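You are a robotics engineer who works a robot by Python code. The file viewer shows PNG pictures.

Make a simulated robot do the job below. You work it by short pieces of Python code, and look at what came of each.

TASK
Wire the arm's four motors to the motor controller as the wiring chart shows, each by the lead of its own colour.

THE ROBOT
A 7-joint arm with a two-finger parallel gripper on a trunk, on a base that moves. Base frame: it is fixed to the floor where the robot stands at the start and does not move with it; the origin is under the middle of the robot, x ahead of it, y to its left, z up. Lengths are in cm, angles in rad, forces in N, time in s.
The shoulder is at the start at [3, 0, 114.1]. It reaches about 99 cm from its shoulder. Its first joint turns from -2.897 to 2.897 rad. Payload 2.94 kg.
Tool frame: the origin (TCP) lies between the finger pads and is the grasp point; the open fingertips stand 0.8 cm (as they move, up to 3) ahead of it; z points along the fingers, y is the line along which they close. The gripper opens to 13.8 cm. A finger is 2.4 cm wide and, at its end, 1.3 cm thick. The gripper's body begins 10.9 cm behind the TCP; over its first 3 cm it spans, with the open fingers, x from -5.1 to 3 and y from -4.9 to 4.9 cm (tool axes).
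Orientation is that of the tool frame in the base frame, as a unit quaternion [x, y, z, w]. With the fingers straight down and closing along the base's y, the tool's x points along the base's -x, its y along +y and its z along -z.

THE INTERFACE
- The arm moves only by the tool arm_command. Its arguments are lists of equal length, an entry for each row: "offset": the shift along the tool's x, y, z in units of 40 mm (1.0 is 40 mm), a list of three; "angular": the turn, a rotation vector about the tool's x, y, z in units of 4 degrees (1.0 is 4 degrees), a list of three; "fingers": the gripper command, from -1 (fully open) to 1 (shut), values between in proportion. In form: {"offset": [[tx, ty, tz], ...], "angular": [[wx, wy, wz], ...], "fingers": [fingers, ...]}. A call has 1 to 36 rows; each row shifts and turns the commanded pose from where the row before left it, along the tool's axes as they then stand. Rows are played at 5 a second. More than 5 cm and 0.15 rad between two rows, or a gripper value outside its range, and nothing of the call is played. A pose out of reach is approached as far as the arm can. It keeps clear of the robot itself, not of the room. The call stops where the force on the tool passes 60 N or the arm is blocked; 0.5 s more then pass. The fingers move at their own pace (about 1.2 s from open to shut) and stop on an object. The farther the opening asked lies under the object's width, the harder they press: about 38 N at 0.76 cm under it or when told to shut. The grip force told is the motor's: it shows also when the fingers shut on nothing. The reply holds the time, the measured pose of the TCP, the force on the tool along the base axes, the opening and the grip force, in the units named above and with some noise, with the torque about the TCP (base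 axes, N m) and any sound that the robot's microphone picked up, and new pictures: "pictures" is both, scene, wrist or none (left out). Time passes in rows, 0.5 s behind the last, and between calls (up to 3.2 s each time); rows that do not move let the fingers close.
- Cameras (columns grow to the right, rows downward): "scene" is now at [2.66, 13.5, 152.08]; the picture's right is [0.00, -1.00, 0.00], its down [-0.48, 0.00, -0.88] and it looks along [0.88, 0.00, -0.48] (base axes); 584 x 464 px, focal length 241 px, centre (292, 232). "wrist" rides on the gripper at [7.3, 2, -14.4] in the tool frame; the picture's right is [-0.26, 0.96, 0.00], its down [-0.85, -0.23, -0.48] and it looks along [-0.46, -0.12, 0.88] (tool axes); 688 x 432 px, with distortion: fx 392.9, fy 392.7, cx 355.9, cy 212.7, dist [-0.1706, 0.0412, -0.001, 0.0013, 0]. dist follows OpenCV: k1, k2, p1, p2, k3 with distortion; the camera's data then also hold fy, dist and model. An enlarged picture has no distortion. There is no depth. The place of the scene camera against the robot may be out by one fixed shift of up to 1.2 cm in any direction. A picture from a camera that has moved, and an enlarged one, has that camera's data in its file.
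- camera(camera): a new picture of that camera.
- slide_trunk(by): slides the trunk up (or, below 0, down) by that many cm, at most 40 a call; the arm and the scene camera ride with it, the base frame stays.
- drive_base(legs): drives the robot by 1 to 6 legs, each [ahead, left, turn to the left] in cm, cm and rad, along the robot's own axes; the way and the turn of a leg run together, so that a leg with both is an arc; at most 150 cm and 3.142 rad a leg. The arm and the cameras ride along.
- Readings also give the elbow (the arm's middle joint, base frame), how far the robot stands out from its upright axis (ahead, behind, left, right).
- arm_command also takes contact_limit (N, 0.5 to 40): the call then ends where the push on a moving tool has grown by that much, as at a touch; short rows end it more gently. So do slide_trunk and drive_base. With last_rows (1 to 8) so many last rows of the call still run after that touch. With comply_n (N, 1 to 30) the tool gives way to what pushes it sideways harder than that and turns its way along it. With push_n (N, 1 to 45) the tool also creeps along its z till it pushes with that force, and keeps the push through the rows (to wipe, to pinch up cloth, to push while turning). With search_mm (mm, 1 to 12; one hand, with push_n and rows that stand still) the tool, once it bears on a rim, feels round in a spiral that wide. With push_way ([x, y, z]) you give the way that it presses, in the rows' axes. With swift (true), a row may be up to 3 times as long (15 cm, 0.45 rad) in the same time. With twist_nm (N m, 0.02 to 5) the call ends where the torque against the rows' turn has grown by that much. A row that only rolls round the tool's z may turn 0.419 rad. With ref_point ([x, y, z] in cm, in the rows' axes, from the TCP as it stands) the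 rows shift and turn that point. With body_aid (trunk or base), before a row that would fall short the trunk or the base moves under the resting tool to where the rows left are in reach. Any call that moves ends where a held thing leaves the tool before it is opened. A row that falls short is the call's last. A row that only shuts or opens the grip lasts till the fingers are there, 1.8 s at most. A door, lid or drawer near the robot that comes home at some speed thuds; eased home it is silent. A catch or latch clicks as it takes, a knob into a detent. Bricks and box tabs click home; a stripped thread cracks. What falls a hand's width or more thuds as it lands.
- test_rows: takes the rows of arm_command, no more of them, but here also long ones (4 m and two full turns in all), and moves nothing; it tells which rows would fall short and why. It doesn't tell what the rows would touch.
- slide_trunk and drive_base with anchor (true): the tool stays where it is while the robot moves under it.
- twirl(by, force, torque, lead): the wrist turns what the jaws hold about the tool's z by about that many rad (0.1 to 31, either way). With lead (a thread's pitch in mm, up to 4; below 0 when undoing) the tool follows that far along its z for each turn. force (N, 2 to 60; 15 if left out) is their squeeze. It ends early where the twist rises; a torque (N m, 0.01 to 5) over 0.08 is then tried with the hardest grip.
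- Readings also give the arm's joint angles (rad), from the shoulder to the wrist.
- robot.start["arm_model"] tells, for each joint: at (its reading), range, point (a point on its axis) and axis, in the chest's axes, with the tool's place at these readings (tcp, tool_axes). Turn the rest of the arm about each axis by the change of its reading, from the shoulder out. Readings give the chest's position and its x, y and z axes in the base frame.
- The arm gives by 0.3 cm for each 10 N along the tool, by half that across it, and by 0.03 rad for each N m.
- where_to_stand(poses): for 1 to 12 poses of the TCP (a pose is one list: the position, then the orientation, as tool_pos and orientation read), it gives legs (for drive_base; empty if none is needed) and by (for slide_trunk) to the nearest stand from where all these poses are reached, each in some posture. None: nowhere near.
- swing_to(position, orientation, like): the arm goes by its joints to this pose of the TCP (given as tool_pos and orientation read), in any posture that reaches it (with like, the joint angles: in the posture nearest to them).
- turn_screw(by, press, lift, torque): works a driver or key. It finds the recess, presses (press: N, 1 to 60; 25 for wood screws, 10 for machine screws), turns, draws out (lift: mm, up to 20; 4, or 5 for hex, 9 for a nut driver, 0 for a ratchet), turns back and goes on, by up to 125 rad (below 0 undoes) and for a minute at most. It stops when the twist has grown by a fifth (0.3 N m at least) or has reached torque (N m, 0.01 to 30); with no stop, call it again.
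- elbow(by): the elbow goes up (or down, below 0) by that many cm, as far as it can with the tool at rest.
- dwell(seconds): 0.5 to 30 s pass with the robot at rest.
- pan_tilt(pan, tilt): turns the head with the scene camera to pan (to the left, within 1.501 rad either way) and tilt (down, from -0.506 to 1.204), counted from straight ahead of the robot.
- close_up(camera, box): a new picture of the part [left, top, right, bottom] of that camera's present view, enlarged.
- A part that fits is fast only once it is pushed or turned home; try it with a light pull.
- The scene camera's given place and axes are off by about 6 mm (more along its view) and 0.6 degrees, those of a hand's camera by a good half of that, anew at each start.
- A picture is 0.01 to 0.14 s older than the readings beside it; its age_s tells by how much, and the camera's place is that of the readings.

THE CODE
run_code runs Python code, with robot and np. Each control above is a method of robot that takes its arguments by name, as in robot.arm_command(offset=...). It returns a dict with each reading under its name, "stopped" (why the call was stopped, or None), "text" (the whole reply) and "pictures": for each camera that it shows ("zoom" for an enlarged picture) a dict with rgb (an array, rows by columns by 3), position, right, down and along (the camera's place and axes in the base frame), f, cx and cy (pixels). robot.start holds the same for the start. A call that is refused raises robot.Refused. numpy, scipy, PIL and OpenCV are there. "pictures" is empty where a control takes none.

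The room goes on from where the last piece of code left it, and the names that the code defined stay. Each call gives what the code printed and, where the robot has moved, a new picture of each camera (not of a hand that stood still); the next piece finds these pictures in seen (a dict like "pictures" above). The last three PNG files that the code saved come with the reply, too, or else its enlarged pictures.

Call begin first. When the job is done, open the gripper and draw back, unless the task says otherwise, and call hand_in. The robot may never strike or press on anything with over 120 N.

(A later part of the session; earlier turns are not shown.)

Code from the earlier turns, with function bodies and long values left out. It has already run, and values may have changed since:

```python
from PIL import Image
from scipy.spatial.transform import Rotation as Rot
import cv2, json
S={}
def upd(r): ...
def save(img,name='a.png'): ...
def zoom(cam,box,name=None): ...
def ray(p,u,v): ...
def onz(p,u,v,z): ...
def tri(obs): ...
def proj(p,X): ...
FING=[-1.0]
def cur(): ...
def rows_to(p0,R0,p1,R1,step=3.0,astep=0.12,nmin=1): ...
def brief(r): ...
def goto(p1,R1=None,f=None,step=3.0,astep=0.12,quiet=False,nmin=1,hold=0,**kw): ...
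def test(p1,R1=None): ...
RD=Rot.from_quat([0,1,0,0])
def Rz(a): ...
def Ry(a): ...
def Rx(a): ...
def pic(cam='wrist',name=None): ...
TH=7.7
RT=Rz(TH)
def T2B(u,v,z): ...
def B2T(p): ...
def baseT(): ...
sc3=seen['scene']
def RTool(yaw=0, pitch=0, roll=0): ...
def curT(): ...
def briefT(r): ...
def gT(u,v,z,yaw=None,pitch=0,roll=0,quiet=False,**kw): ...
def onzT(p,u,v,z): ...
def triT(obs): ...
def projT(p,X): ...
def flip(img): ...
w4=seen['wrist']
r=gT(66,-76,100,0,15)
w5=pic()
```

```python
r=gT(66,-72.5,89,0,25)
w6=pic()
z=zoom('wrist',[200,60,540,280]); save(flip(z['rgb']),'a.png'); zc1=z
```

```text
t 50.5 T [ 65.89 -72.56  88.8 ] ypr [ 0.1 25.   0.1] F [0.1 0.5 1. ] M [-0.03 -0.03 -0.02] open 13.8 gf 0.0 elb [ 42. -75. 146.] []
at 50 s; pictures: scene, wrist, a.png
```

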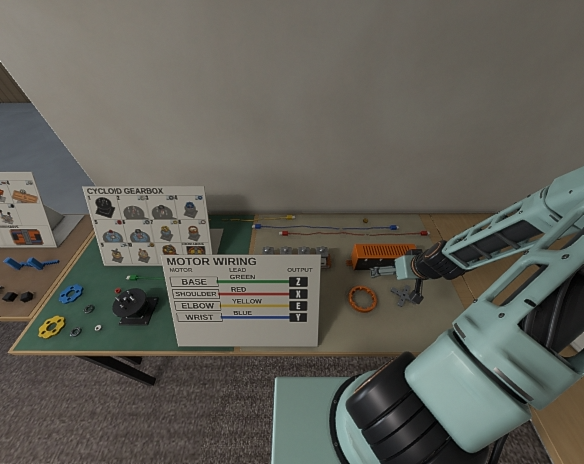

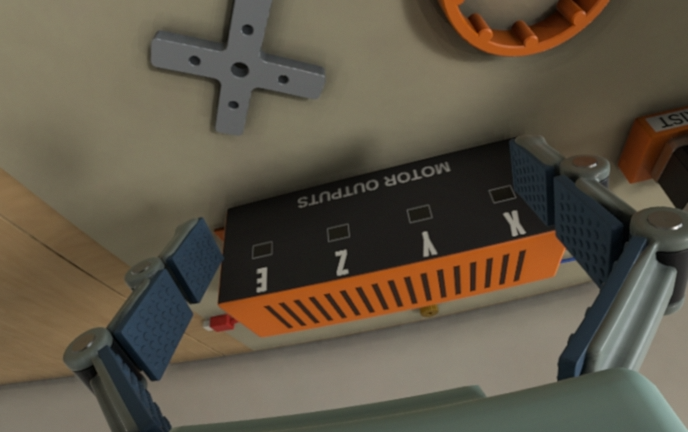

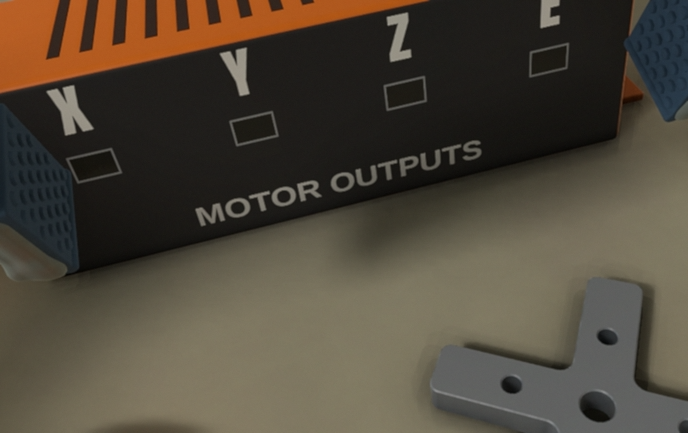

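```python
soc={}
for n,a,b in [('X',(502,112.5),(501.5,194)),('Y',(440,127),(419,214)),('Z',(378,143),(338.5,232.5)),('E',(317.5,159),(262,250))]:
    soc[n],res=triT([(w5,*a),(w6,*b)]); print(n,soc[n],res)
cr,res=triT([(w5,317,11),(w6,239.5,69.5),(w4,345,105)]);print(cr,res)
def snap(targets={},half=45):
    r=robot.camera(camera='wrist'); p=r['pictures']['wrist']
    out={'raw':p,'pos':np.array(S['tool_pos']),'q':np.array(S['orientation']),'z':{}}
    for n,X in targets.items():
        hh=half
        if len(X)==4: hh=X[3]; X=X[:3]
        c=projT(p,X)[0]
        if 20<c[0]<668 and 15<c[1]<417:
            hx=hh*1.59
            b=[max(0,c[0]-hx),max(0,c[1]-hh),min(688,c[0]+hx),min(432,c[1]+hh)]
            out['z'][n]=zoom('wrist',b)
    return out
print(robot.camera(camera='wrist').keys())
views=[]
tg={'cross':[*cr,45],'XY':[*(soc['X']+soc['Y'])/2,55],'ZE':[*(soc['Z']+soc['E'])/2,55]}
for (u,v,z,yaw,pit,rol) in [(66,-74,90,0,25,0),(65,-76,91,0,0,0),(65,-76,93,-35,15,0),(64,-76,93,-80,10,0),(64,-76,93,-120,0,0),(65,-75,94,-30,0,-15),(65,-75,93,30,15,0),(64,-77,93,70,10,0),(64,-77,93,110,0,0),(66,-75,96,20,10,15),(66,-73,92,0,35,0)]:
    r=gT(u,v,z,yaw,pit,rol,hold=2)
    views.append(snap(tg))
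Image.fromarray(np.vstack([np.hstack([cv2.resize(views[min(j*3+i,10)]['raw']['rgb'],(459,288)) for i in range(3)]) for j in range(4)])).save('a.png')
```

```text
X [ 73.08  -64.688  84.899] [0.044 0.044]
Y [ 72.937 -69.868  85.045] [0.03 0.03]
Z [ 73.06  -75.003  84.939] [0.002 0.002]
E [ 73.11  -80.209  84.906] [0.004 0.004]
[ 62.436 -76.767  81.75 ] [0.123 0.011 0.114]
dict_keys(['stopped', 'text', 'taken', 'pictures'])
t 51.2 T [ 66.25 -74.07  90.09] ypr [ 0. 25.  0.] F [ 0.3 -1.   0. ] M [0.01 0.02 0.01] open 13.8 gf 0.1 elb [ 40. -75. 147.] ['mean force: [0.05, 0.3, 0.03]']
t 52.5 T [ 64.73 -75.86  90.92] ypr [-0.1 -0.1  0. ] F [ 0.2 -0.   0. ] M [-0.02 -0.04  0.02] open 13.8 gf 0.1 elb [ 49. -65. 148.] ['mean force: [-0.25, 0.05, -0.09]']
t 54.2 T [ 65.08 -76.02  93.06] ypr [-35.   15.4  -0.2] F [0.3 0.3 0.2] M [-0.01  0.01  0.02] open 13.8 gf 0.0 elb [ 47. -62. 151.] ['mean force: [-0.23, -0.1, 0.22]']
t 56.1 T [ 64.03 -76.04  93.08] ypr [-80.2   9.8   0.1] F [-0.5  0.2  0.8] M [0.02 0.02 0.02] open 13.8 gf 0.0 elb [ 52. -55. 148.] ['mean force: [-0.51, 0.34, -0.42]']
t 57.9 T [ 64.05 -75.88  92.94] ypr [-119.9    0.1   -0.2] F [-0.1  1.1  0.3] M [ 0.    0.01 -0.01] open 13.8 gf 0.0 elb [ 53. -56. 147.] ['mean force: [0.11, -0.01, 0.0]']
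t 61.2 T [ 65.06 -75.02  93.99] ypr [-29.6   0.1 -15.2] F [-0.4  0.3 -0.9] M [-0.02 -0.01 -0.01] open 13.8 gf 0.1 elb [ 52. -54. 147.] ['mean force: [-0.42, 0.16, -0.05]']
t 63.7 T [ 64.83 -74.86  93.04] ypr [29.7 15.2 -0. ] F [1.3 0.2 0.3] M [ 0.02 -0.01  0.  ] open 13.8 gf 0.0 elb [ 40. -73. 149.] ['mean force: [0.28, 0.13, 0.29]']
t 65.5 T [ 64.09 -77.02  93.03] ypr [70.  10.2  0. ] F [ 0.1  0.1 -1.1] M [0.   0.03 0.01] open 13.8 gf 0.1 elb [ 41. -75. 146.] ['mean force: [-0.11, -0.71, 0.16]']
t 67.2 T [ 63.9  -77.15  92.97] ypr [109.9  -0.3   0.1] F [-1.2 -0.8 -0.3] M [0.02 0.02 0.02] open 13.8 gf 0.1 elb [ 42. -73. 148.] ['mean force: [0.21, 0.37, -0.18]']
t 70.5 T [ 66.03 -75.01  95.95] ypr [20.2  9.9 15.4] F [-0.  -0.3  0.1] M [ 0.03 -0.05  0.  ] open 13.8 gf 0.0 elb [ 42. -74. 147.] ['mean force: [-0.04, -0.34, 0.21]']
t 72.3 T [ 66.03 -72.96  92.1 ] ypr [ 0.  35.  -0.2] F [ 0.  -0.5 -0.1] M [ 0.01 -0.02  0.01] open 13.8 gf 0.1 elb [ 33. -81. 144.] ['mean force: [0.37, -0.12, 0.6]']
at 72 s; pictures: scene, wrist, a.png
```

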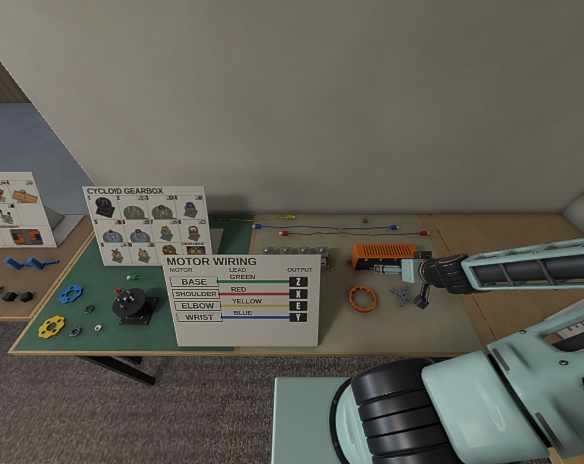

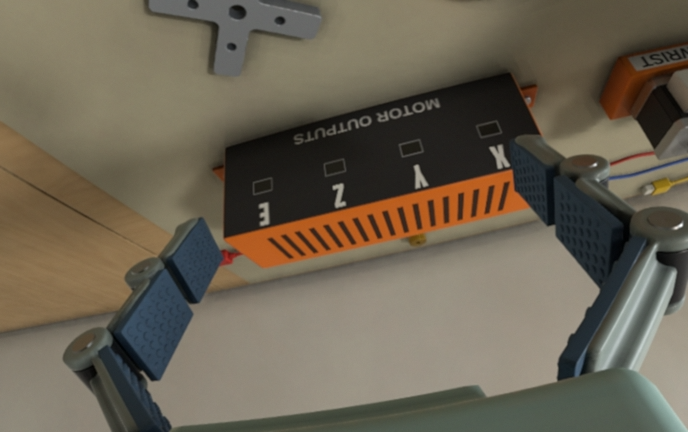

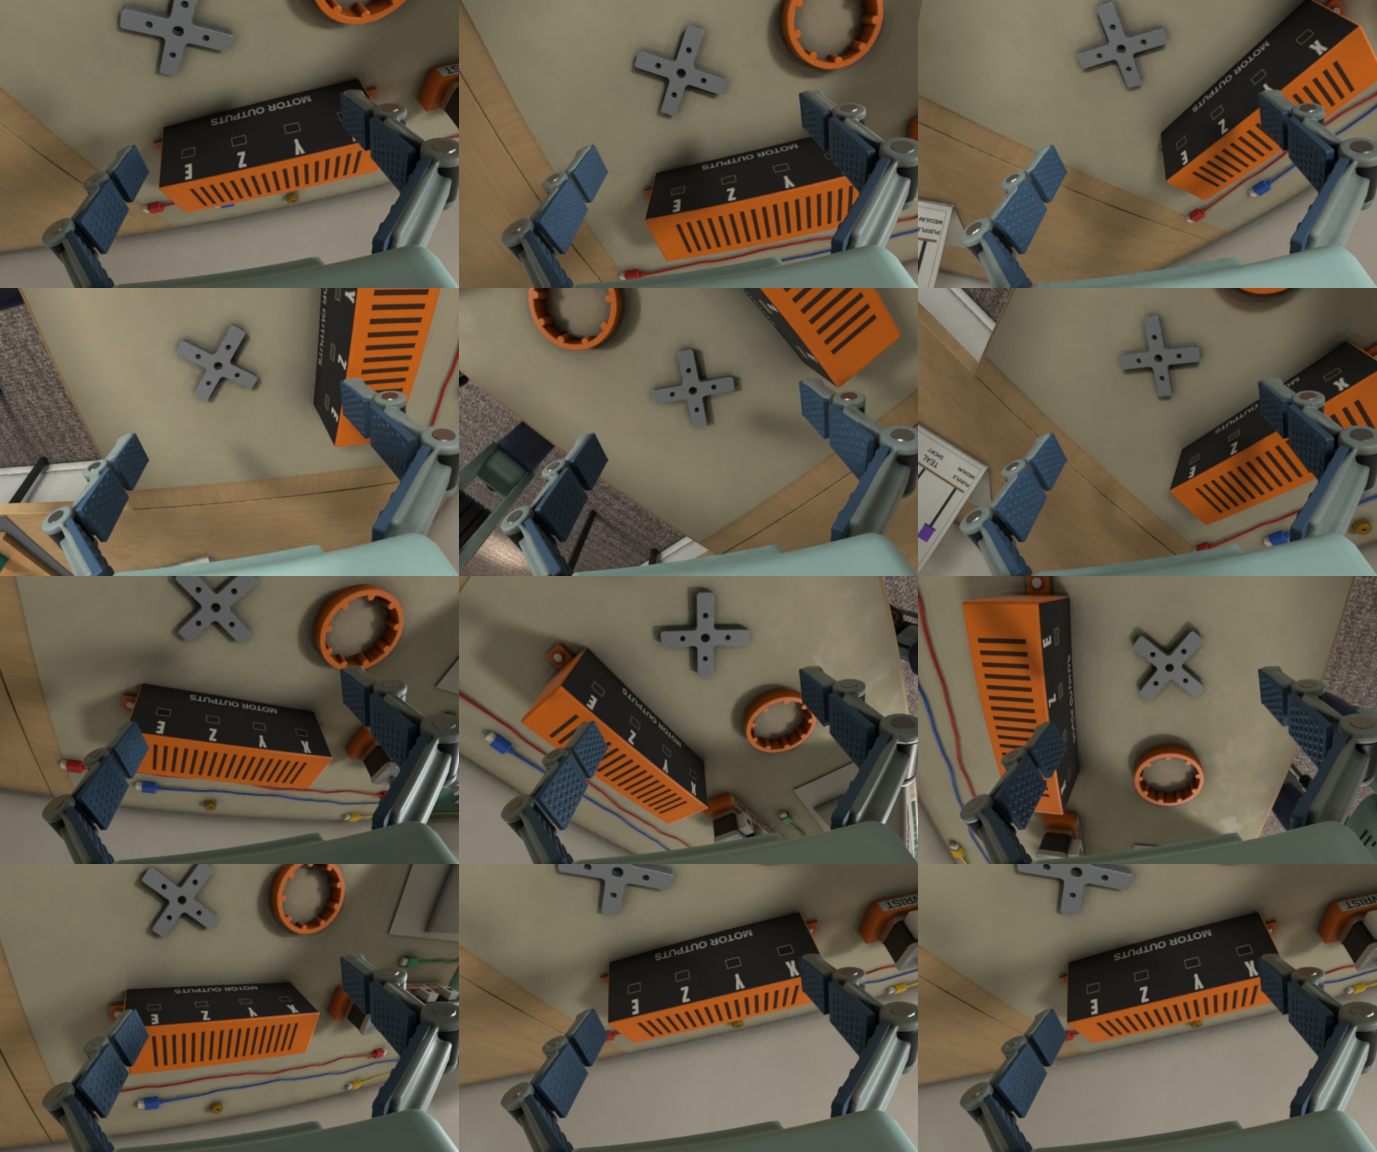

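```python
def rect(p,O,ex,ey,w,h,s):
    # O centre (T frame), ex,ey unit vectors for picture right/down, w,h in cm, s px/cm
    W=int(w*s);H=int(h*s)
    gx,gy=np.meshgrid((np.arange(W)-W/2+.5)/s,(np.arange(H)-H/2+.5)/s)
    X=np.array(O)+gx[...,None]*np.array(ex)+gy[...,None]*np.array(ey)
    uv=projT(p,X.reshape(-1,3)).reshape(H,W,2).astype(np.float32)
    return cv2.remap(p['rgb'],uv[...,0],uv[...,1],cv2.INTER_CUBIC),uv
def tile(ims,nc):
    h=max(i.shape[0] for i in ims);w=max(i.shape[1] for i in ims)
    nr=(len(ims)+nc-1)//nc; o=np.full((nr*(h+2),nc*(w+2),3),255,np.uint8)
    for k,i in enumerate(ims): o[(k//nc)*(h+2):(k//nc)*(h+2)+i.shape[0],(k%nc)*(w+2):(k%nc)*(w+2)+i.shape[1]]=i
    return o
ims=[];ims2=[]
for vw in views:
    p=vw['z'].get('cross',vw['raw'])
    im,uv=rect(p,cr,[0,-1,0],[-1,0,0],6,6,40); cv2.drawMarker(im,(120,120),(255,0,0),0,10); ims.append(im)
    for n,k in [('X','XY'),('Y','XY'),('Z','ZE'),('E','ZE')]:
        p=vw['z'].get(k,vw['raw'])
        im,uv=rect(p,soc[n],[0,-1,0],[0,0,-1],2.6,2.2,50); im=np.clip(im*2.0,0,255).astype(np.uint8); cv2.drawMarker(im,(65,55),(255,0,0),0,10); ims2.append(im)
save(tile(ims,4),'a.png');save(tile(ims2,8),'b.png')
```

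```text
at 72 s; pictures: a.png, b.png
```

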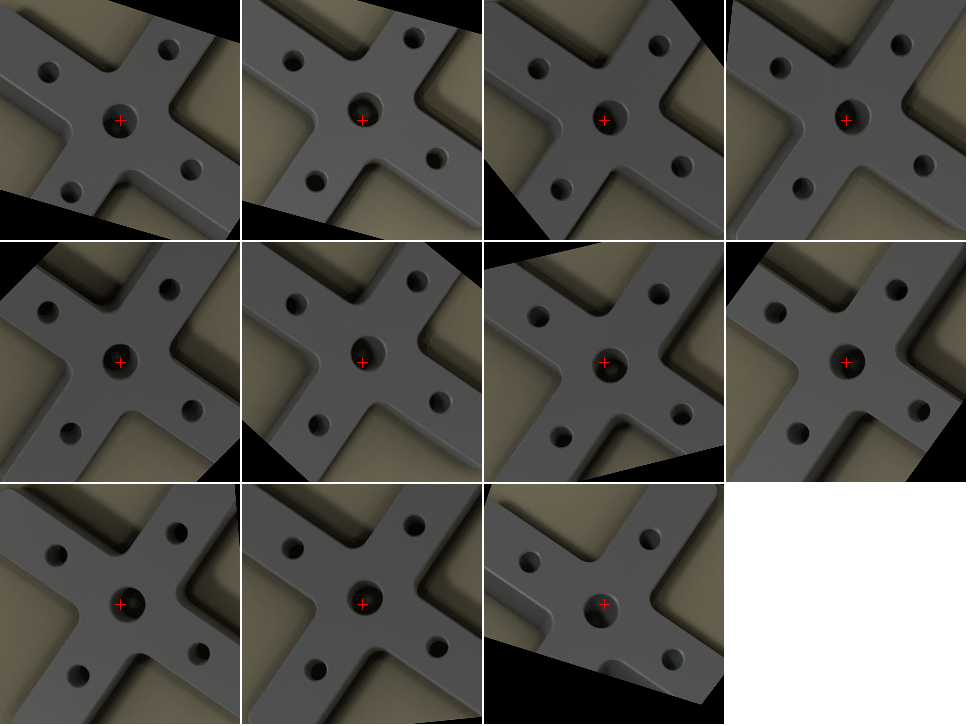

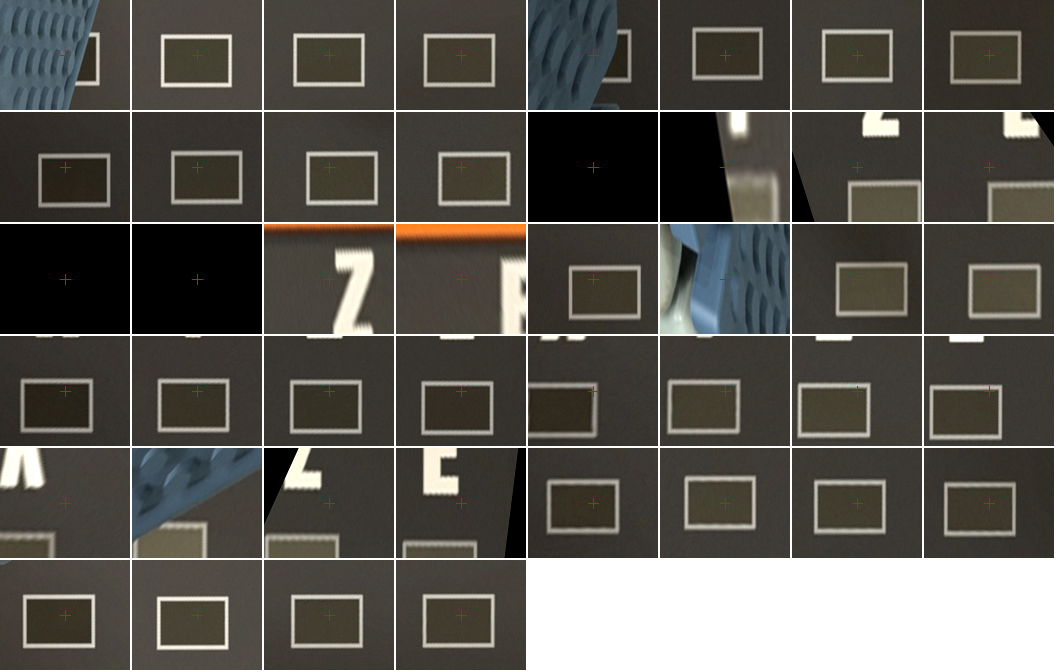

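```python
from scipy.optimize import least_squares
def rect_tmpl(s=50,w=1.36,h=0.985,t=0.06):
    W=int(1.8*s);H=int(1.4*s);k=4
    gx,gy=np.meshgrid((np.arange(W*k)-W*k/2+.5)/s/k,(np.arange(H*k)-H*k/2+.5)/s/k)
    d=np.maximum(abs(gx)-w/2,abs(gy)-h/2)
    return cv2.GaussianBlur(cv2.resize((abs(d)<t/2).astype(np.float32),(W,H),interpolation=cv2.INTER_AREA),(0,0),1.0)
def subpk(m):
    _,mx,_,(x,y)=cv2.minMaxLoc(m)
    dx=dy=0
    if 0<x<m.shape[1]-1: dx=0.5*(m[y,x-1]-m[y,x+1])/(m[y,x-1]-2*m[y,x]+m[y,x+1])
    if 0<y<m.shape[0]-1: dy=0.5*(m[y-1,x]-m[y+1,x])/(m[y-1,x]-2*m[y,x]+m[y+1,x])
    return x+dx,y+dy,mx
def find_soc(p,X):
    s=50; im,uv=rect(p,X,[0,-1,0],[0,0,-1],4,4,s); t=rect_tmpl(s)
    m=cv2.matchTemplate(im.astype(np.float32).mean(2),t,cv2.TM_CCOEFF_NORMED)
    x,y,mx=subpk(m); x+=(t.shape[1]-1)/2;y+=(t.shape[0]-1)/2
    P=np.array(X)+np.array([0,-(x-99.5)/s,-(y-99.5)/s])
    return P,mx
obs=[]
for i,vw in enumerate(views):
    for n,k in [('X','XY'),('Y','XY'),('Z','ZE'),('E','ZE')]:
        if k not in vw['z']: continue
        p=vw['z'][k]; P,mx=find_soc(p,soc[n])
        if mx>0.75: obs.append((i,n,p,projT(p,P)[0]))
        #print(i,n,P,round(mx,2))
# cross holes: circle fit by radial gradient
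def circ_find(im,c0,r,rad=9):
    g=cv2.GaussianBlur(im.astype(np.float32).mean(2),(0,0),0.8)
    best=None;th=np.linspace(0,2*np.pi,48,endpoint=False)
    from scipy.ndimage import map_coordinates as mc
    for dx in np.arange(-rad,rad+.1,.5):
        for dy in np.arange(-rad,rad+.1,.5):
            x,y=c0[0]+dx,c0[1]+dy
            a=mc(g,[y+(r+1.2)*np.sin(th),x+(r+1.2)*np.cos(th)],order=1);b=mc(g,[y+(r-1.2)*np.sin(th),x+(r-1.2)*np.cos(th)],order=1)
            sc=np.sum(np.sqrt(np.abs(a-b)))
            if best is None or sc>best[0]: best=(sc,x,y)
    return best[1:]
cen=[(120,121),(123,110),(126,117),(126,117),(120,119),(126,112),(126,123),(121,120),(127,120),(123,114),(117,126)]
hol={'c':(0,0,17.3),'h1':(-72,-49,10.5),'h2':(49,-72,10.5),'h3':(72,49,10.5),'h4':(-49,72,10.5)}
for i,vw in enumerate(views):
    p=vw['z'].get('cross'); 
    if p is None: p=vw['raw']
    im,uv=rect(p,cr,[0,-1,0],[-1,0,0],6,6,40)
    for n,(dx,dy,rr) in hol.items():
        if i==10 and n=='h4' or i==0 and n=='h4': continue
        x,y=circ_find(im,(cen[i][0]+dx,cen[i][1]+dy),rr,3)
        P=cr+np.array([-(y-119.5)/40,-(x-119.5)/40,0]); obs.append((i,n,p,projT(p,P)[0]))
names=['X','Y','Z','E']+list(hol)
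P0=[soc[n] for n in 'XYZE']+[cr+np.array([-dy/40,-dx/40,0]) for dx,dy,_ in hol.values()]
def corr(p,c):
    M=np.stack([p['right'],p['down'],p['along']],1)
    U,_,Vt=np.linalg.svd(M);M=U@Vt
    q=dict(p); q['position']=np.array(p['position'])+M@c[:3]
    M2=M@Rot.from_rotvec(c[3:6]).as_matrix(); q['right'],q['down'],q['along']=M2.T
    return q
def res(x):
    c=x[:6];P=x[6:].reshape(-1,3);o=[]
    for i,n,p,uv in obs:
        q=corr(p,c);X=P[names.index(n)]
        d=np.linalg.norm(T2B(*X)-q['position'])
        o+=list((projT(q,X)[0]-uv)/p['f']*d)
    return np.r_[o,c[:3]*0.05/0.4,c[3:]*0.05/0.007]
x0=np.r_[np.zeros(6),np.ravel(P0)]
sol=least_squares(res,x0,loss='soft_l1',f_scale=0.05)
print(len(obs),np.std(res(x0)),np.std(res(sol.x)),sol.x[:3],np.degrees(sol.x[3:6]))
print(sol.x[6:].reshape(-1,3))
rr=res(sol.x)[:-6].reshape(-1,2)
for i in range(len(views)): print(i,np.mean([r_ for o,r_ in zip(obs,rr) if o[0]==i],0))
```

```text
87 0.15933571942890223 0.0749128004000939 [ 0.04  -0.111 -0.241] [ 0.29  -0.067 -0.468]
[[ 72.732 -64.591  84.649]
 [ 72.775 -69.739  84.699]
 [ 72.81  -74.933  84.732]
 [ 72.836 -80.096  84.771]
 [ 62.417 -76.941  81.001]
 [ 63.673 -75.075  81.005]
 [ 64.281 -78.192  80.998]
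 [ 61.159 -78.806  81.005]
 [ 60.559 -75.684  81.043]]
0 [-0.01  -0.019]
1 [-0.07  -0.116]
2 [ 0.051 -0.018]
3 [-0.017  0.021]
4 [0.144 0.171]
5 [ 0.06  -0.055]
6 [0.068 0.138]
7 [-0.069 -0.061]
8 [-0.007  0.122]
9 [-0.05  -0.033]
10 [-0.006  0.067]
at 72 s; pictures: none, as the robot has not moved
```

```python
CAL=sol.x[:6].copy()
A=[];B=[]
for i in range(6):
    p=robot.camera(camera='wrist')['pictures']['wrist']; A.append(np.r_[p['position'],p['right'],p['along']])
print(np.array(A))
for i in range(8):
    r=robot.dwell(seconds=0.5); p=robot.camera(camera='wrist')['pictures']['wrist']
    B.append(np.r_[r['tool_pos'],r['orientation'],p['position'],r['joint angles'],r['chest position']])
B=np.array(B);print(B);print(B.std(0))
print(robot.camera(camera='wrist')['text'], robot.camera(camera='wrist')['taken'])
```

```text
[[ 60.73  -63.46   99.59    0.083   0.986   0.148   0.889  -0.006  -0.457]
 [ 60.73  -63.46   99.59    0.083   0.986   0.148   0.889  -0.006  -0.457]
 [ 60.73  -63.46   99.59    0.083   0.986   0.148   0.889  -0.006  -0.457]
 [ 60.73  -63.46   99.59    0.083   0.986   0.148   0.889  -0.006  -0.457]
 [ 60.73  -63.46   99.59    0.083   0.986   0.148   0.889  -0.006  -0.457]
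 [ 60.73  -63.46   99.59    0.083   0.986   0.148   0.889  -0.006  -0.457]]
[[ 75.21  -63.44   92.1    -0.065   0.952   0.019   0.299  60.73  -63.44
   99.59    1.4     0.883   0.745   2.358   0.18   -0.332  -1.159  29.61
  -48.55  123.08 ]
 [ 75.21  -63.45   92.1    -0.065   0.952   0.019   0.299  60.73  -63.45
   99.59    1.4     0.883   0.745   2.358   0.18   -0.332  -1.159  29.61
  -48.55  123.08 ]
 [ 75.21  -63.45   92.1    -0.065   0.952   0.019   0.299  60.73  -63.45
   99.59    1.4     0.883   0.745   2.358   0.18   -0.332  -1.159  29.61
  -48.55  123.08 ]
 [ 75.2   -63.45   92.1    -0.065   0.952   0.019   0.299  60.73  -63.45
   99.59    1.4     0.883   0.745   2.358   0.18   -0.332  -1.159  29.61
  -48.55  123.08 ]
 [ 75.2   -63.45   92.1    -0.065   0.952   0.019   0.299  60.73  -63.45
   99.59    1.4     0.883   0.745   2.358   0.18   -0.332  -1.159  29.61
  -48.55  123.08 ]
 [ 75.2   -63.45   92.1    -0.065   0.952   0.019   0.299  60.73  -63.45
   99.59    1.4     0.883   0.745   2.358   0.18   -0.332  -1.159  29.61
  -48.55  123.08 ]
 [ 75.2   -63.45   92.1    -0.065   0.952   0.019   0.299  60.73  -63.45
   99.59    1.4     0.883   0.745   2.358   0.18   -0.332  -1.159  29.61
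  -48.55  123.08 ]
 [ 75.21  -63.45   92.1    -0.065   0.952   0.019   0.299  60.73  -63.45
   99.59    1.4     0.883   0.745   2.358   0.18   -0.332  -1.159  29.61
  -48.55  123.08 ]]
[0.005 0.003 0.    0.    0.    0.    0.    0.    0.003 0.    0.    0.
 0.    0.    0.    0.    0.    0.    0.    0.   ]
taken
at 76 s; pictures: scene, wrist
```

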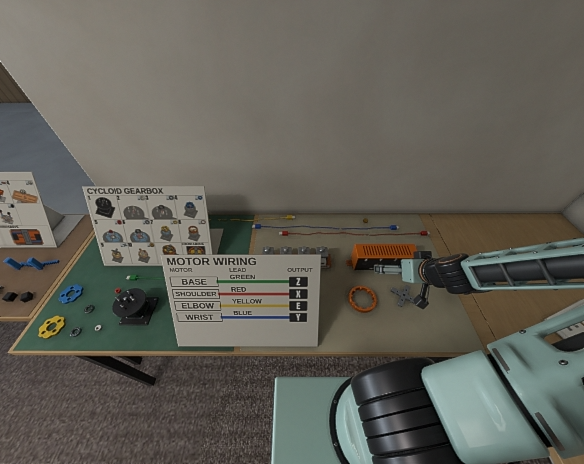

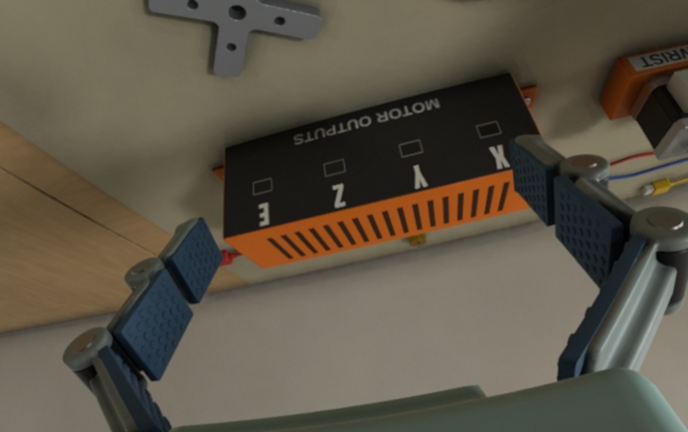

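```python
def fcmd(w): return float(np.clip(1-2*w/13.8,-1,1))
r=gT(66,-68,112,0,0)
r=gT(72,-62,118,90,0,f=fcmd(2.0),hold=3)
r=robot.pan_tilt(pan=0,tilt=0.55)
p=r['pictures']['scene']; c=projT(p,[72,-64,128])[0]; print(c)
zs=zoom('scene',[c[0]-95,c[1]-75,c[0]+95,c[1]+75])
im=zs['rgb'].copy()
P,R=cur()
for x in range(-10,15,5):
    for zz in [-25,-20,-15,-10,-5,0,3]:
        q=proj(zs,P+R.apply([x,0,zz]))[0]; cv2.drawMarker(im,(int(q[0]),int(q[1])),(255,0,0),0,6)
save(im,'a.png')
```

```text
t 78.3 T [ 66.   -68.04 112.04] ypr [-0.   0.2 -0. ] F [-0.8 -0.2  0.8] M [ 0.02 -0.   -0.03] open 13.8 gf 0.0 elb [ 38. -56. 157.] []
t 81.8 T [ 71.97 -61.92 117.78] ypr [89.8 -0.1  0.1] F [-0.2 -0.6 -0.6] M [ 0.02 -0.02  0.04] open 1.95 gf 0.1 elb [ 39. -57. 156.] ['mean force: [0.2, 0.05, -0.13]']
[400.818 246.065]
at 83 s; pictures: scene, wrist, a.png
```

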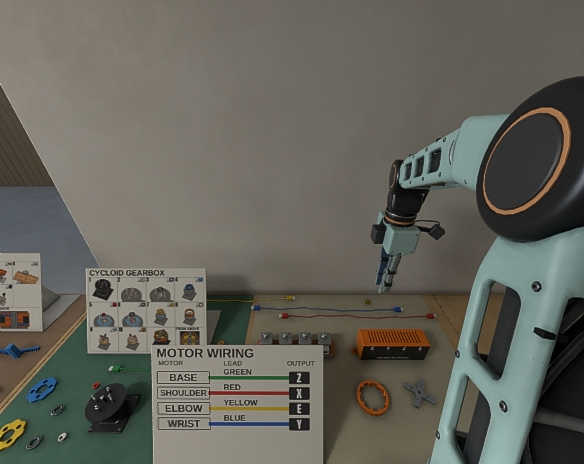

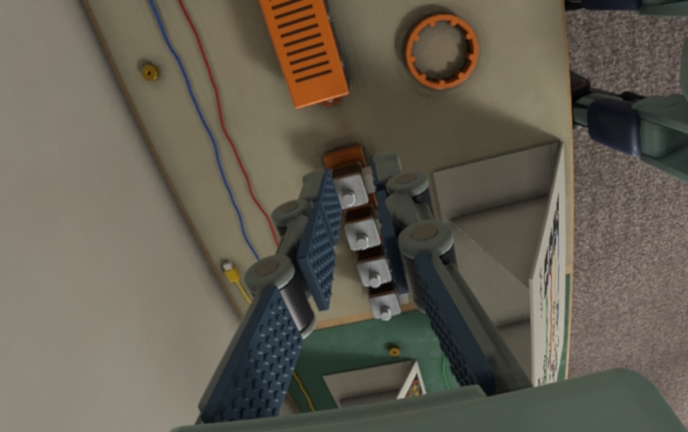

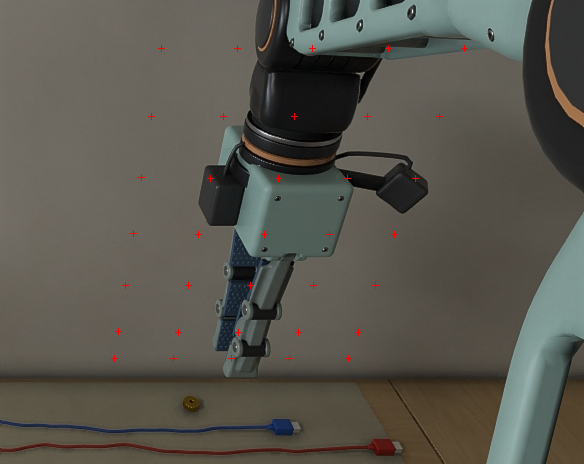

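```python
def C(p): return corr(p,CAL)
r=gT(72,-60,112,0,0,f=-1)
mv=[]
r=gT(74,-58,102,0,0); mv.append(snap({'m':[75,-47,85,70]}))
r=gT(76,-44,101,0,0); mv.append(snap({'m34':[75,-47,85,70],'m12':[75,-33,85,70]}))
r=gT(76,-31,101,0,0); mv.append(snap({'m34':[75,-47,85,70],'m12':[75,-33,85,70]}))
save(flip(mv[1]['z']['m34']['rgb']),'a.png');save(flip(mv[2]['z']['m12']['rgb']),'b.png');save(flip(mv[0]['z']['m']['rgb']),'c.png')
```

```text
t 86.3 T [ 72.09 -59.95 112.11] ypr [-0.1 -0.3  0. ] F [-0.7  0.5  0.9] M [ 0.01 -0.    0.02] open 13.79 gf 0.1 elb [ 41. -55. 156.] []
t 87.5 T [ 74.   -58.01 102.06] ypr [ 0.1  0.1 -0. ] F [ 0.1 -0.2 -0.2] M [ 0.01 -0.05  0.  ] open 13.79 gf 0.1 elb [ 47. -55. 152.] []
t 88.9 T [ 75.99 -44.01 100.92] ypr [ 0.1  0.2 -0.1] F [ 0.3 -0.9  0.5] M [ 0.04 -0.01 -0.03] open 13.79 gf 0.1 elb [ 49. -49. 150.] []
t 90.3 T [ 75.99 -31.22 100.99] ypr [ 0.1  0.1 -0.1] F [0.8 0.2 0.1] M [-0.01  0.    0.03] open 13.79 gf 0.0 elb [ 50. -43. 149.] []
at 90 s; pictures: scene, wrist, a.png, b.png, c.png
```

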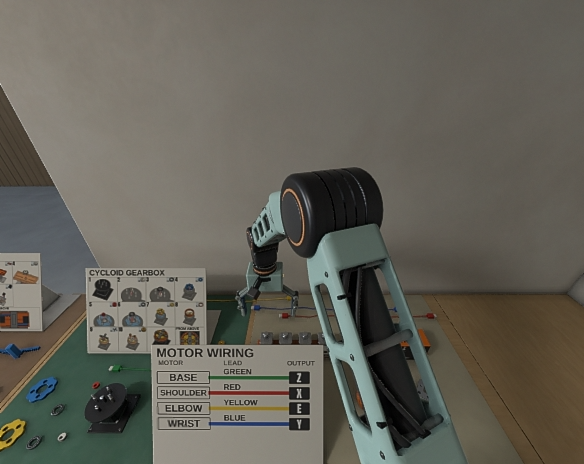

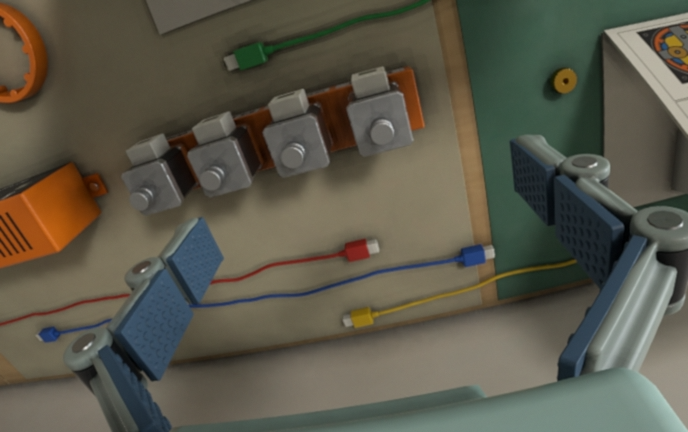

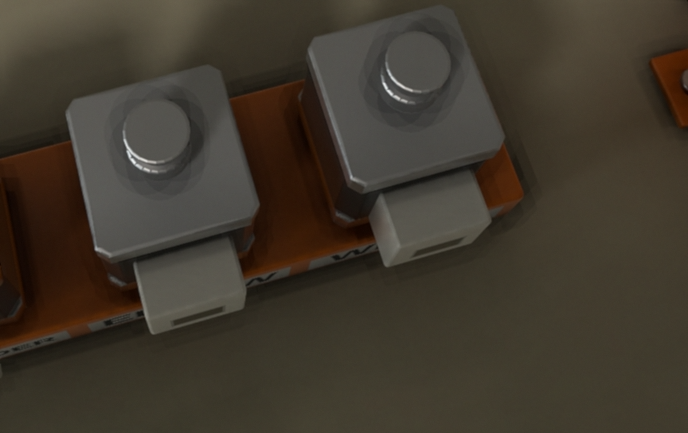

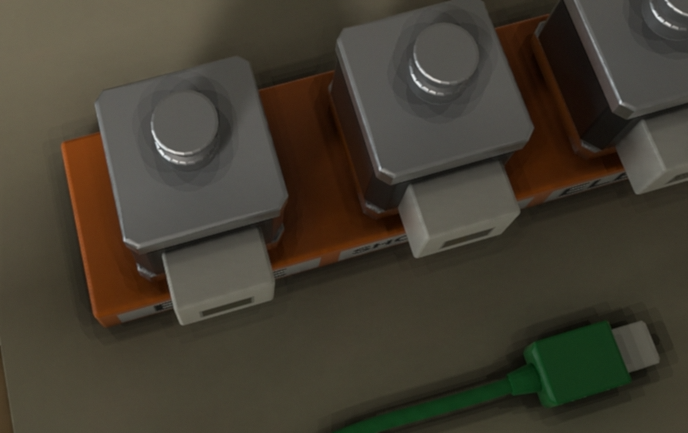

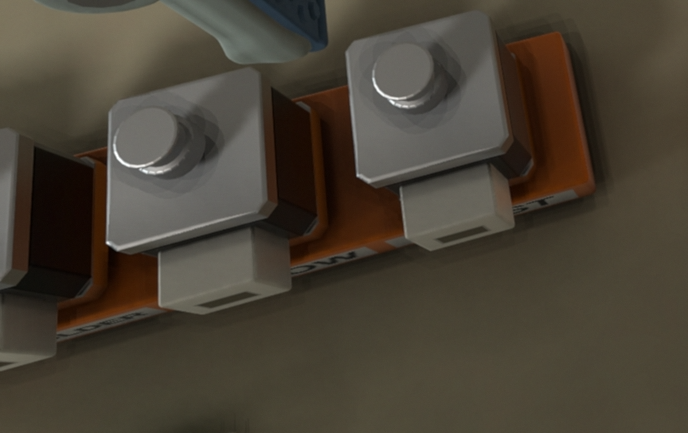

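```python
def F(p,x,y):  # pixel in flipped picture -> obs
    h,w=p['rgb'].shape[:2]; return (C(p),w-1-x,h-1-y)
a=mv[1]['z']['m34'];b=mv[2]['z']['m12'];c=mv[0]['z']['m']; 
print('wrist slot',triT([F(a,438.5,247.5),F(c,461.5,235)]))
print('elbow slot',triT([F(a,198,317),F(c,227,302)]))
print('wrist top L',triT([F(a,401,245),F(c,403,236)]),'R',triT([F(a,490,220),F(c,498,213)]))
print('elbow top L',triT([F(a,146,315),F(c,159,305)]),'R',triT([F(a,245,290),F(c,261,280)]))
print('shaft',triT([F(a,418,61),F(c,403,70)]),triT([F(a,157,131),F(c,146,138)]))
save(tile([flip(mv[1]['z']['m12']['rgb']),flip(mv[2]['z']['m34']['rgb'])],1),'a.png')
```

```text
wrist slot (array([ 72.894, -49.35 ,  84.753]), array([0.021, 0.021]))
elbow slot (array([ 72.83 , -42.732,  84.661]), array([0.03, 0.03]))
wrist top L (array([ 72.984, -48.104,  86.213]), array([0.016, 0.016])) R (array([ 73.036, -50.64 ,  85.776]), array([0.044, 0.044]))
elbow top L (array([ 73.011, -41.461,  85.859]), array([0.052, 0.052])) R (array([ 73.008, -44.027,  85.549]), array([0.05, 0.05]))
shaft (array([ 76.58 , -49.34 ,  89.218]), array([0.034, 0.034])) (array([ 76.497, -42.721,  89.192]), array([0.041, 0.041]))
at 90 s; pictures: a.png
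```

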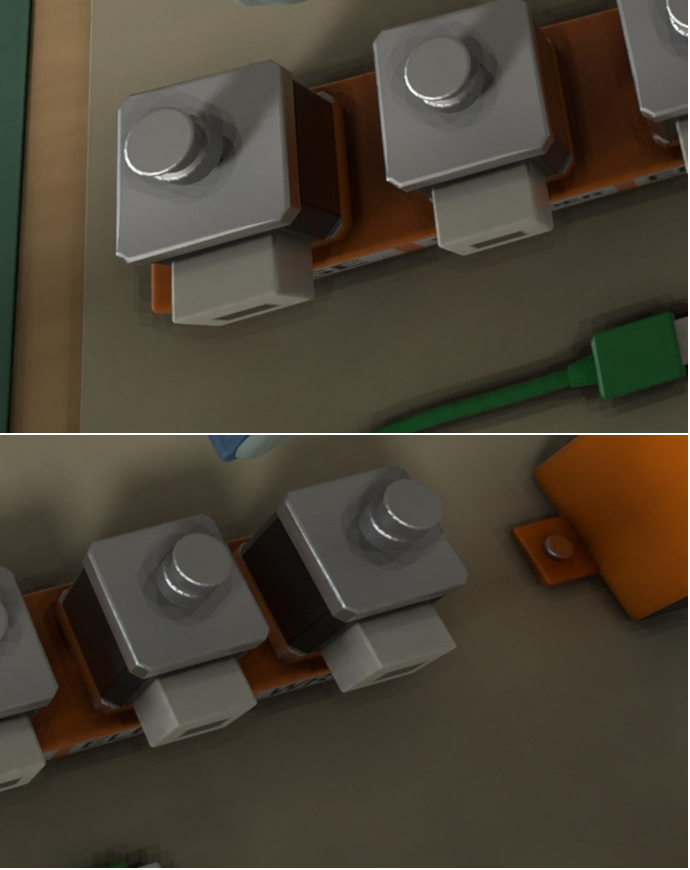

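```python
d=mv[1]['z']['m12'];e=mv[2]['z']['m34']
print('base slot',triT([F(b,226,306.5),F(d,247,313)]))
print('shoulder slot',triT([F(b,467,238),F(d,498,241)]))
print('elbow slot',triT([F(a,198,317),F(c,227,302),F(e,205,725-434)]))
print('wrist slot',triT([F(a,438.5,247.5),F(c,461.5,235),F(e,395,666-434)]))
print('shafts',triT([F(b,185,121),F(d,161,141)]),triT([F(b,445,53),F(d,437,68)]))
gp=[]
gp.append(snap({'g':[69.8,-38.5,81,25]}))
r=gT(76,-46,101,0,0); gp.append(snap({'g':[69.8,-38.5,81,25]}))
r=gT(74,-44,112,0,0)
r=gT(74,-41,103,90,0); gp.append(snap({'g':[69.8,-38.5,81,25]}))
save(tile([flip(g['z']['g']['rgb']) for g in gp],2),'a.png')
```

```text
base slot (array([ 72.855, -29.487,  84.625]), array([0.102, 0.102]))
shoulder slot (array([ 72.89 , -36.108,  84.748]), array([0.1, 0.1]))
elbow slot (array([ 72.91 , -42.747,  84.726]), array([0.06 , 0.121, 0.18 ]))
wrist slot (array([ 73.047, -49.341,  84.604]), array([0.12 , 0.145, 0.253]))
shafts (array([ 76.508, -29.494,  89.245]), array([0.104, 0.104])) (array([ 76.573, -36.07 ,  89.213]), array([0.099, 0.099]))
t 91.7 T [ 75.96 -45.88 101.03] ypr [0.1 0.3 0.3] F [-0.6  0.1 -0.6] M [0.01 0.02 0.  ] open 13.79 gf 0.1 elb [ 49. -50. 150.] []
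t 93.0 T [ 73.98 -43.93 112.08] ypr [ 0.1 -0.1  0.1] F [-0.   0.5  0.3] M [-0.02  0.   -0.03] open 13.79 gf 0.0 elb [ 43. -50. 155.] []
t 96.2 T [ 74.05 -41.12 102.83] ypr [89.8 -0.2  0.3] F [-0.4 -0.1  0.4] M [0.03 0.03 0.03] open 13.79 gf 0.1 elb [ 48. -52. 151.] []
Traceback (most recent call last):
  File "code23", line 13, in <module>
    save(tile([flip(g['z']['g']['rgb']) for g in gp],2),'a.png')
                    ~~~~~~^^^^^
KeyError: 'g'
at 96 s; pictures: scene, wrist, 158_zoom.png, 164_zoom.png
```

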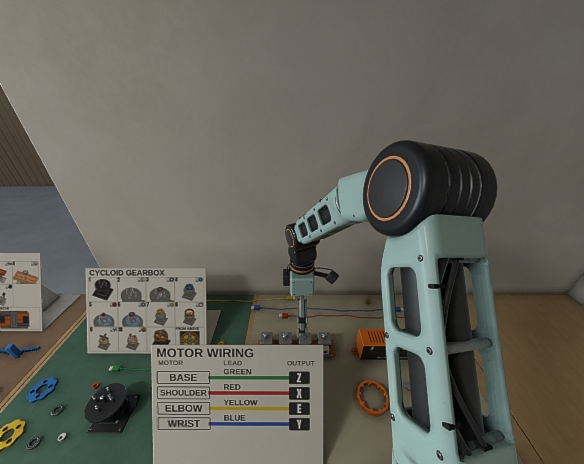

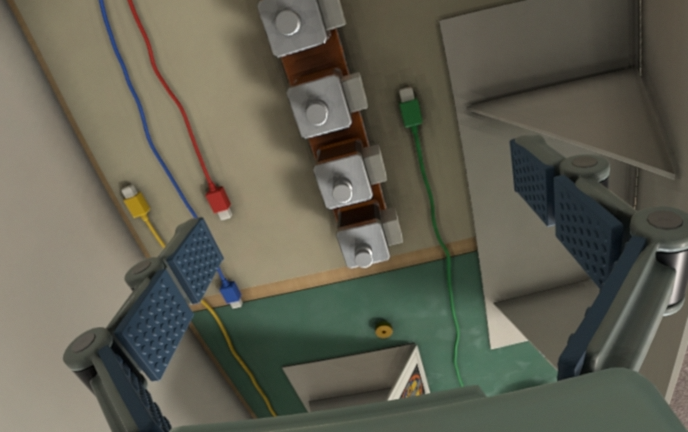

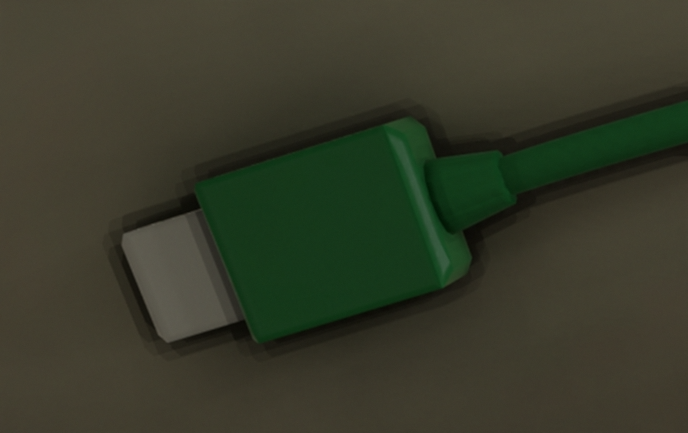

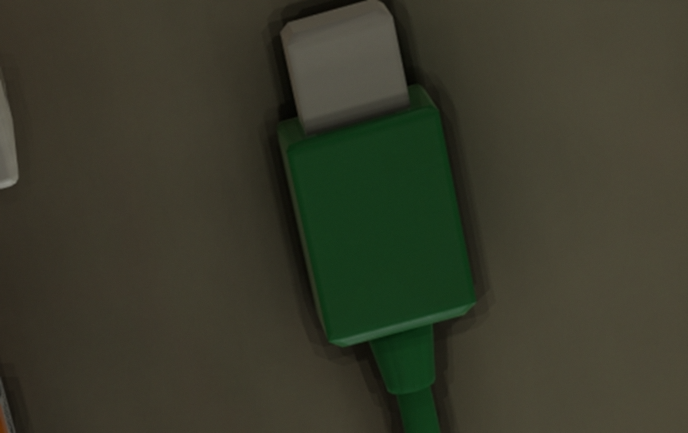

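```python
g0=C(gp[0]['z']['g']);g2=C(gp[2]['z']['g'])
for n,a_,b_ in [('front far',(260,340),(288,147)),('front near',(197,184),(437,108)),('rear far',(443,287),(332,341)),('rear near',(389,127),(473,300))]:
    print(n,triT([(g0,*a_),(g2,*b_)]))
print('tip',triT([(g0,144,289),(g2,336,18)]))
ims=[rect(g,[69.7,-38.3,81.1],[0,-1,0],[-1,0,0],6,4,100)[0] for g in (g0,g2)]
save(np.clip(tile(ims,2)*1.8,0,255).astype(np.uint8),'a.png')
wq=C(gp[2]['raw'])
print('gusset tip',onzT(wq,469,107,80.4),onzT(wq,494,303,80.4),'root',onzT(wq,640,68,80.4))
o,dd=ray(wq,673,174);o=B2T(o);dd=B2T(dd);vv=onzT(wq,469,107,80.4)[1];print('gusset top',o+dd*(vv-o[1])/dd[1])
print('cyc foot',onzT(wq,283,367,80.3),onzT(wq,417,343,80.3),'brass',onzT(wq,384,330,80.6),'wall',onzT(wq,100,187,80),onzT(wq,20,40,80))
```

```text
front far (array([ 70.237, -39.934,  81.371]), array([0.069, 0.069]))
front near (array([ 68.577, -39.943,  81.44 ]), array([0.066, 0.066]))
rear far (array([ 70.22 , -37.726,  81.514]), array([0.079, 0.079]))
rear near (array([ 68.576, -37.735,  81.366]), array([0.069, 0.069]))
tip (array([ 69.427, -41.079,  81.039]), array([0.069, 0.069]))
gusset tip [ 63.753 -37.813  80.4  ] [ 63.691 -12.671  80.4  ] root [ 46.059 -37.907  80.4  ]
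gusset top [ 57.931 -37.813 100.56 ]
cyc foot [93.517 -8.266 80.3  ] [74.363 -8.357 80.3  ] brass [ 78.036 -12.212  80.6  ] wall [104.341 -39.93   80.   ] [104.779 -56.906  80.   ]
at 96 s; pictures: a.png
```

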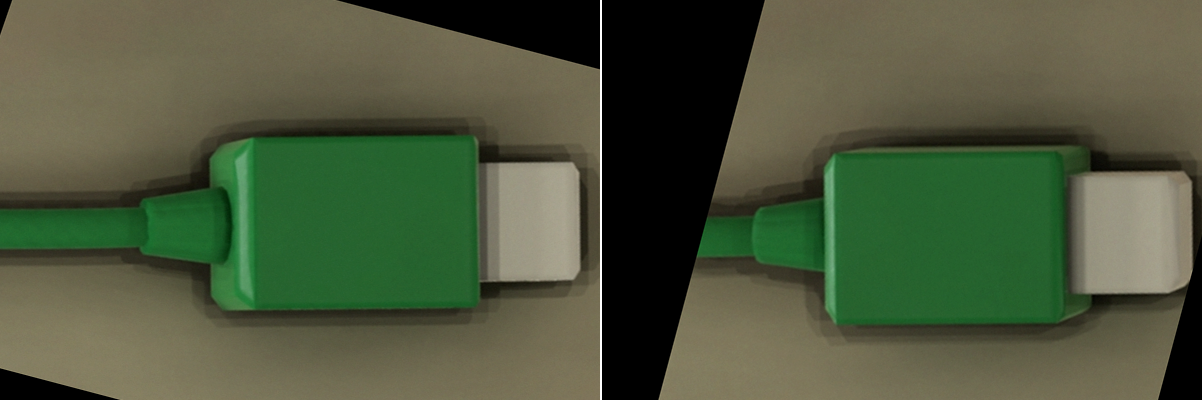

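```python
def mvT(du=0,dv=0,dz=0,n=None,f=None,step=1.0,hold=0,quiet=False,rot=None,**kw):
    # relative move of the commanded pose, table axes; rot: rotation vector (deg) in table axes
    p,R=cur(); d=T2B(du,dv,dz)
    if f is not None: FING[0]=f
    R1=R if rot is None else Rot.from_rotvec(RT.apply(np.radians(rot)))*R
    off,ang=rows_to(p,R,p+d,R1,step,0.08,n or 1)
    off+=[[0,0,0]]*hold;ang+=[[0,0,0]]*hold
    r=upd(robot.arm_command(offset=off,angular=ang,fingers=[FING[0]]*len(off),**kw))
    if not quiet or r['stopped']: briefT(r)
    return r
r=gT(80,-52,104,0,0,f=fcmd(2.4))
r=gT(85.5,-55,95,0,0)
r=gT(85.5,-55,85,0,0)
r=mvT(dz=-3,step=0.15,contact_limit=3)
r=upd(robot.dwell(seconds=0.5));briefT(r)
ft=snap({'t':[85.5,-55,80.5,70]}); save(flip(ft['z']['t']['rgb']),'a.png')
```

```text
t 99.5 T [ 80.04 -51.99 104.08] ypr [-0.5  0.   0.2] F [ 0.4 -0.1 -0.4] M [ 0.01  0.02 -0.01] open 2.45 gf 0.0 elb [ 50. -52. 150.] []
t 100.7 T [ 85.47 -55.04  94.78] ypr [ 0.1 -0.  -0.2] F [ 0.2 -0.2  0.3] M [-0.   -0.03 -0.01] open 2.45 gf 0.1 elb [ 57. -53. 142.] []
t 102.0 T [ 85.54 -54.86  85.04] ypr [0.1 0.1 0.1] F [-0.4  0.6 -0.6] M [0.03 0.01 0.01] open 2.45 gf 0.2 elb [ 60. -53. 136.] []
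t 105.7 T [ 85.44 -54.79  83.16] ypr [ 0.1  0.1 -0. ] F [-0.2  0.2  0.6] M [-0.02  0.01  0.  ] open 2.45 gf 0.0 elb [ 60. -54. 135.] ["stopped in row 16: the force on the tool changed by as much as was asked; the commanded pose now lies on the row's line, as far along as the tool got"]
t 106.2 T [ 85.44 -54.79  83.17] ypr [ 0.1  0.1 -0. ] F [ 0.4  0.4 -0.5] M [ 0.03 -0.02  0.01] open 2.45 gf 0.0 elb [ 60. -54. 135.] ['mean force: [0.01, -0.64, -0.04]']
at 106 s; pictures: scene, wrist, a.png
```

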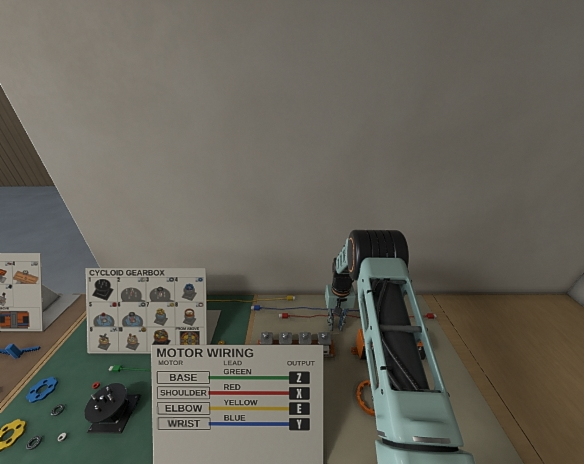

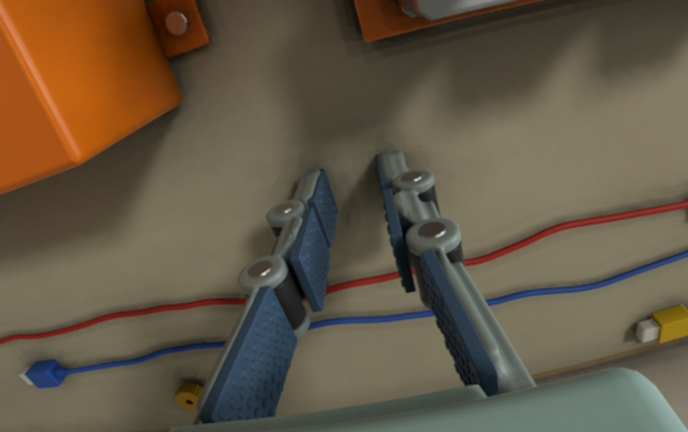

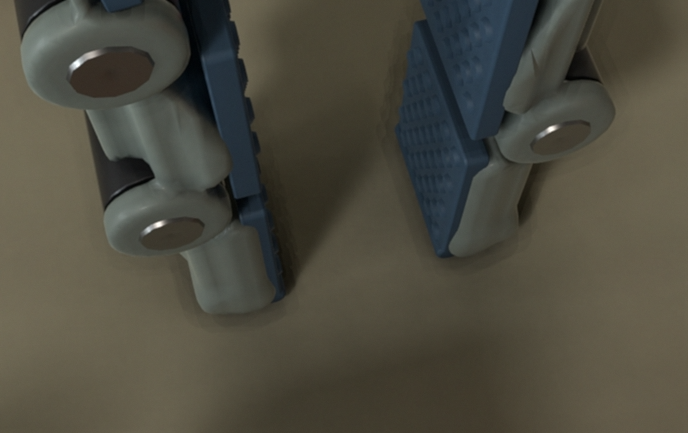

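```python
for i in range(2):
    r=mvT(dz=-0.08,hold=3)
def toTool(XT):
    P,R=cur(); return R.inv().apply(T2B(*XT)-P)
z=ft['z']['t']
for n,xy in [('right pad rear',(442,257)),('right pad front',(395,132)),('left pad rear',(283,299))]:
    X=onzT(*F(z,*xy),80.2); print(n,X,toTool(X))
r=mvT(dz=3)
```

```text
t 107.1 T [ 85.44 -54.79  83.16] ypr [ 0.1  0.1 -0. ] F [-0.4 -0.5  3.3] M [ 0.01 -0.   -0.01] open 2.45 gf 0.0 elb [ 60. -54. 135.] ['mean force: [-0.37, -0.18, 2.17]']
t 108.0 T [ 85.44 -54.79  83.16] ypr [ 0.1  0.2 -0. ] F [ 0.  -0.4  4.8] M [-0.    0.04 -0.04] open 2.45 gf 0.1 elb [ 60. -54. 135.] ['mean force: [-0.48, -0.06, 4.28]']
right pad rear [ 84.265 -56.291  80.2  ] [ 1.188 -1.497  2.956]
right pad front [ 86.594 -56.183  80.2  ] [-1.141 -1.392  2.965]
left pad rear [ 84.217 -53.703  80.2  ] [1.232 1.091 2.955]
t 109.1 T [ 85.53 -54.83  85.95] ypr [0.1 0.1 0.1] F [0.1 0.2 0. ] M [-0.01  0.02  0.  ] open 2.45 gf 0.0 elb [ 60. -53. 136.] []
at 109 s; pictures: scene, wrist
```

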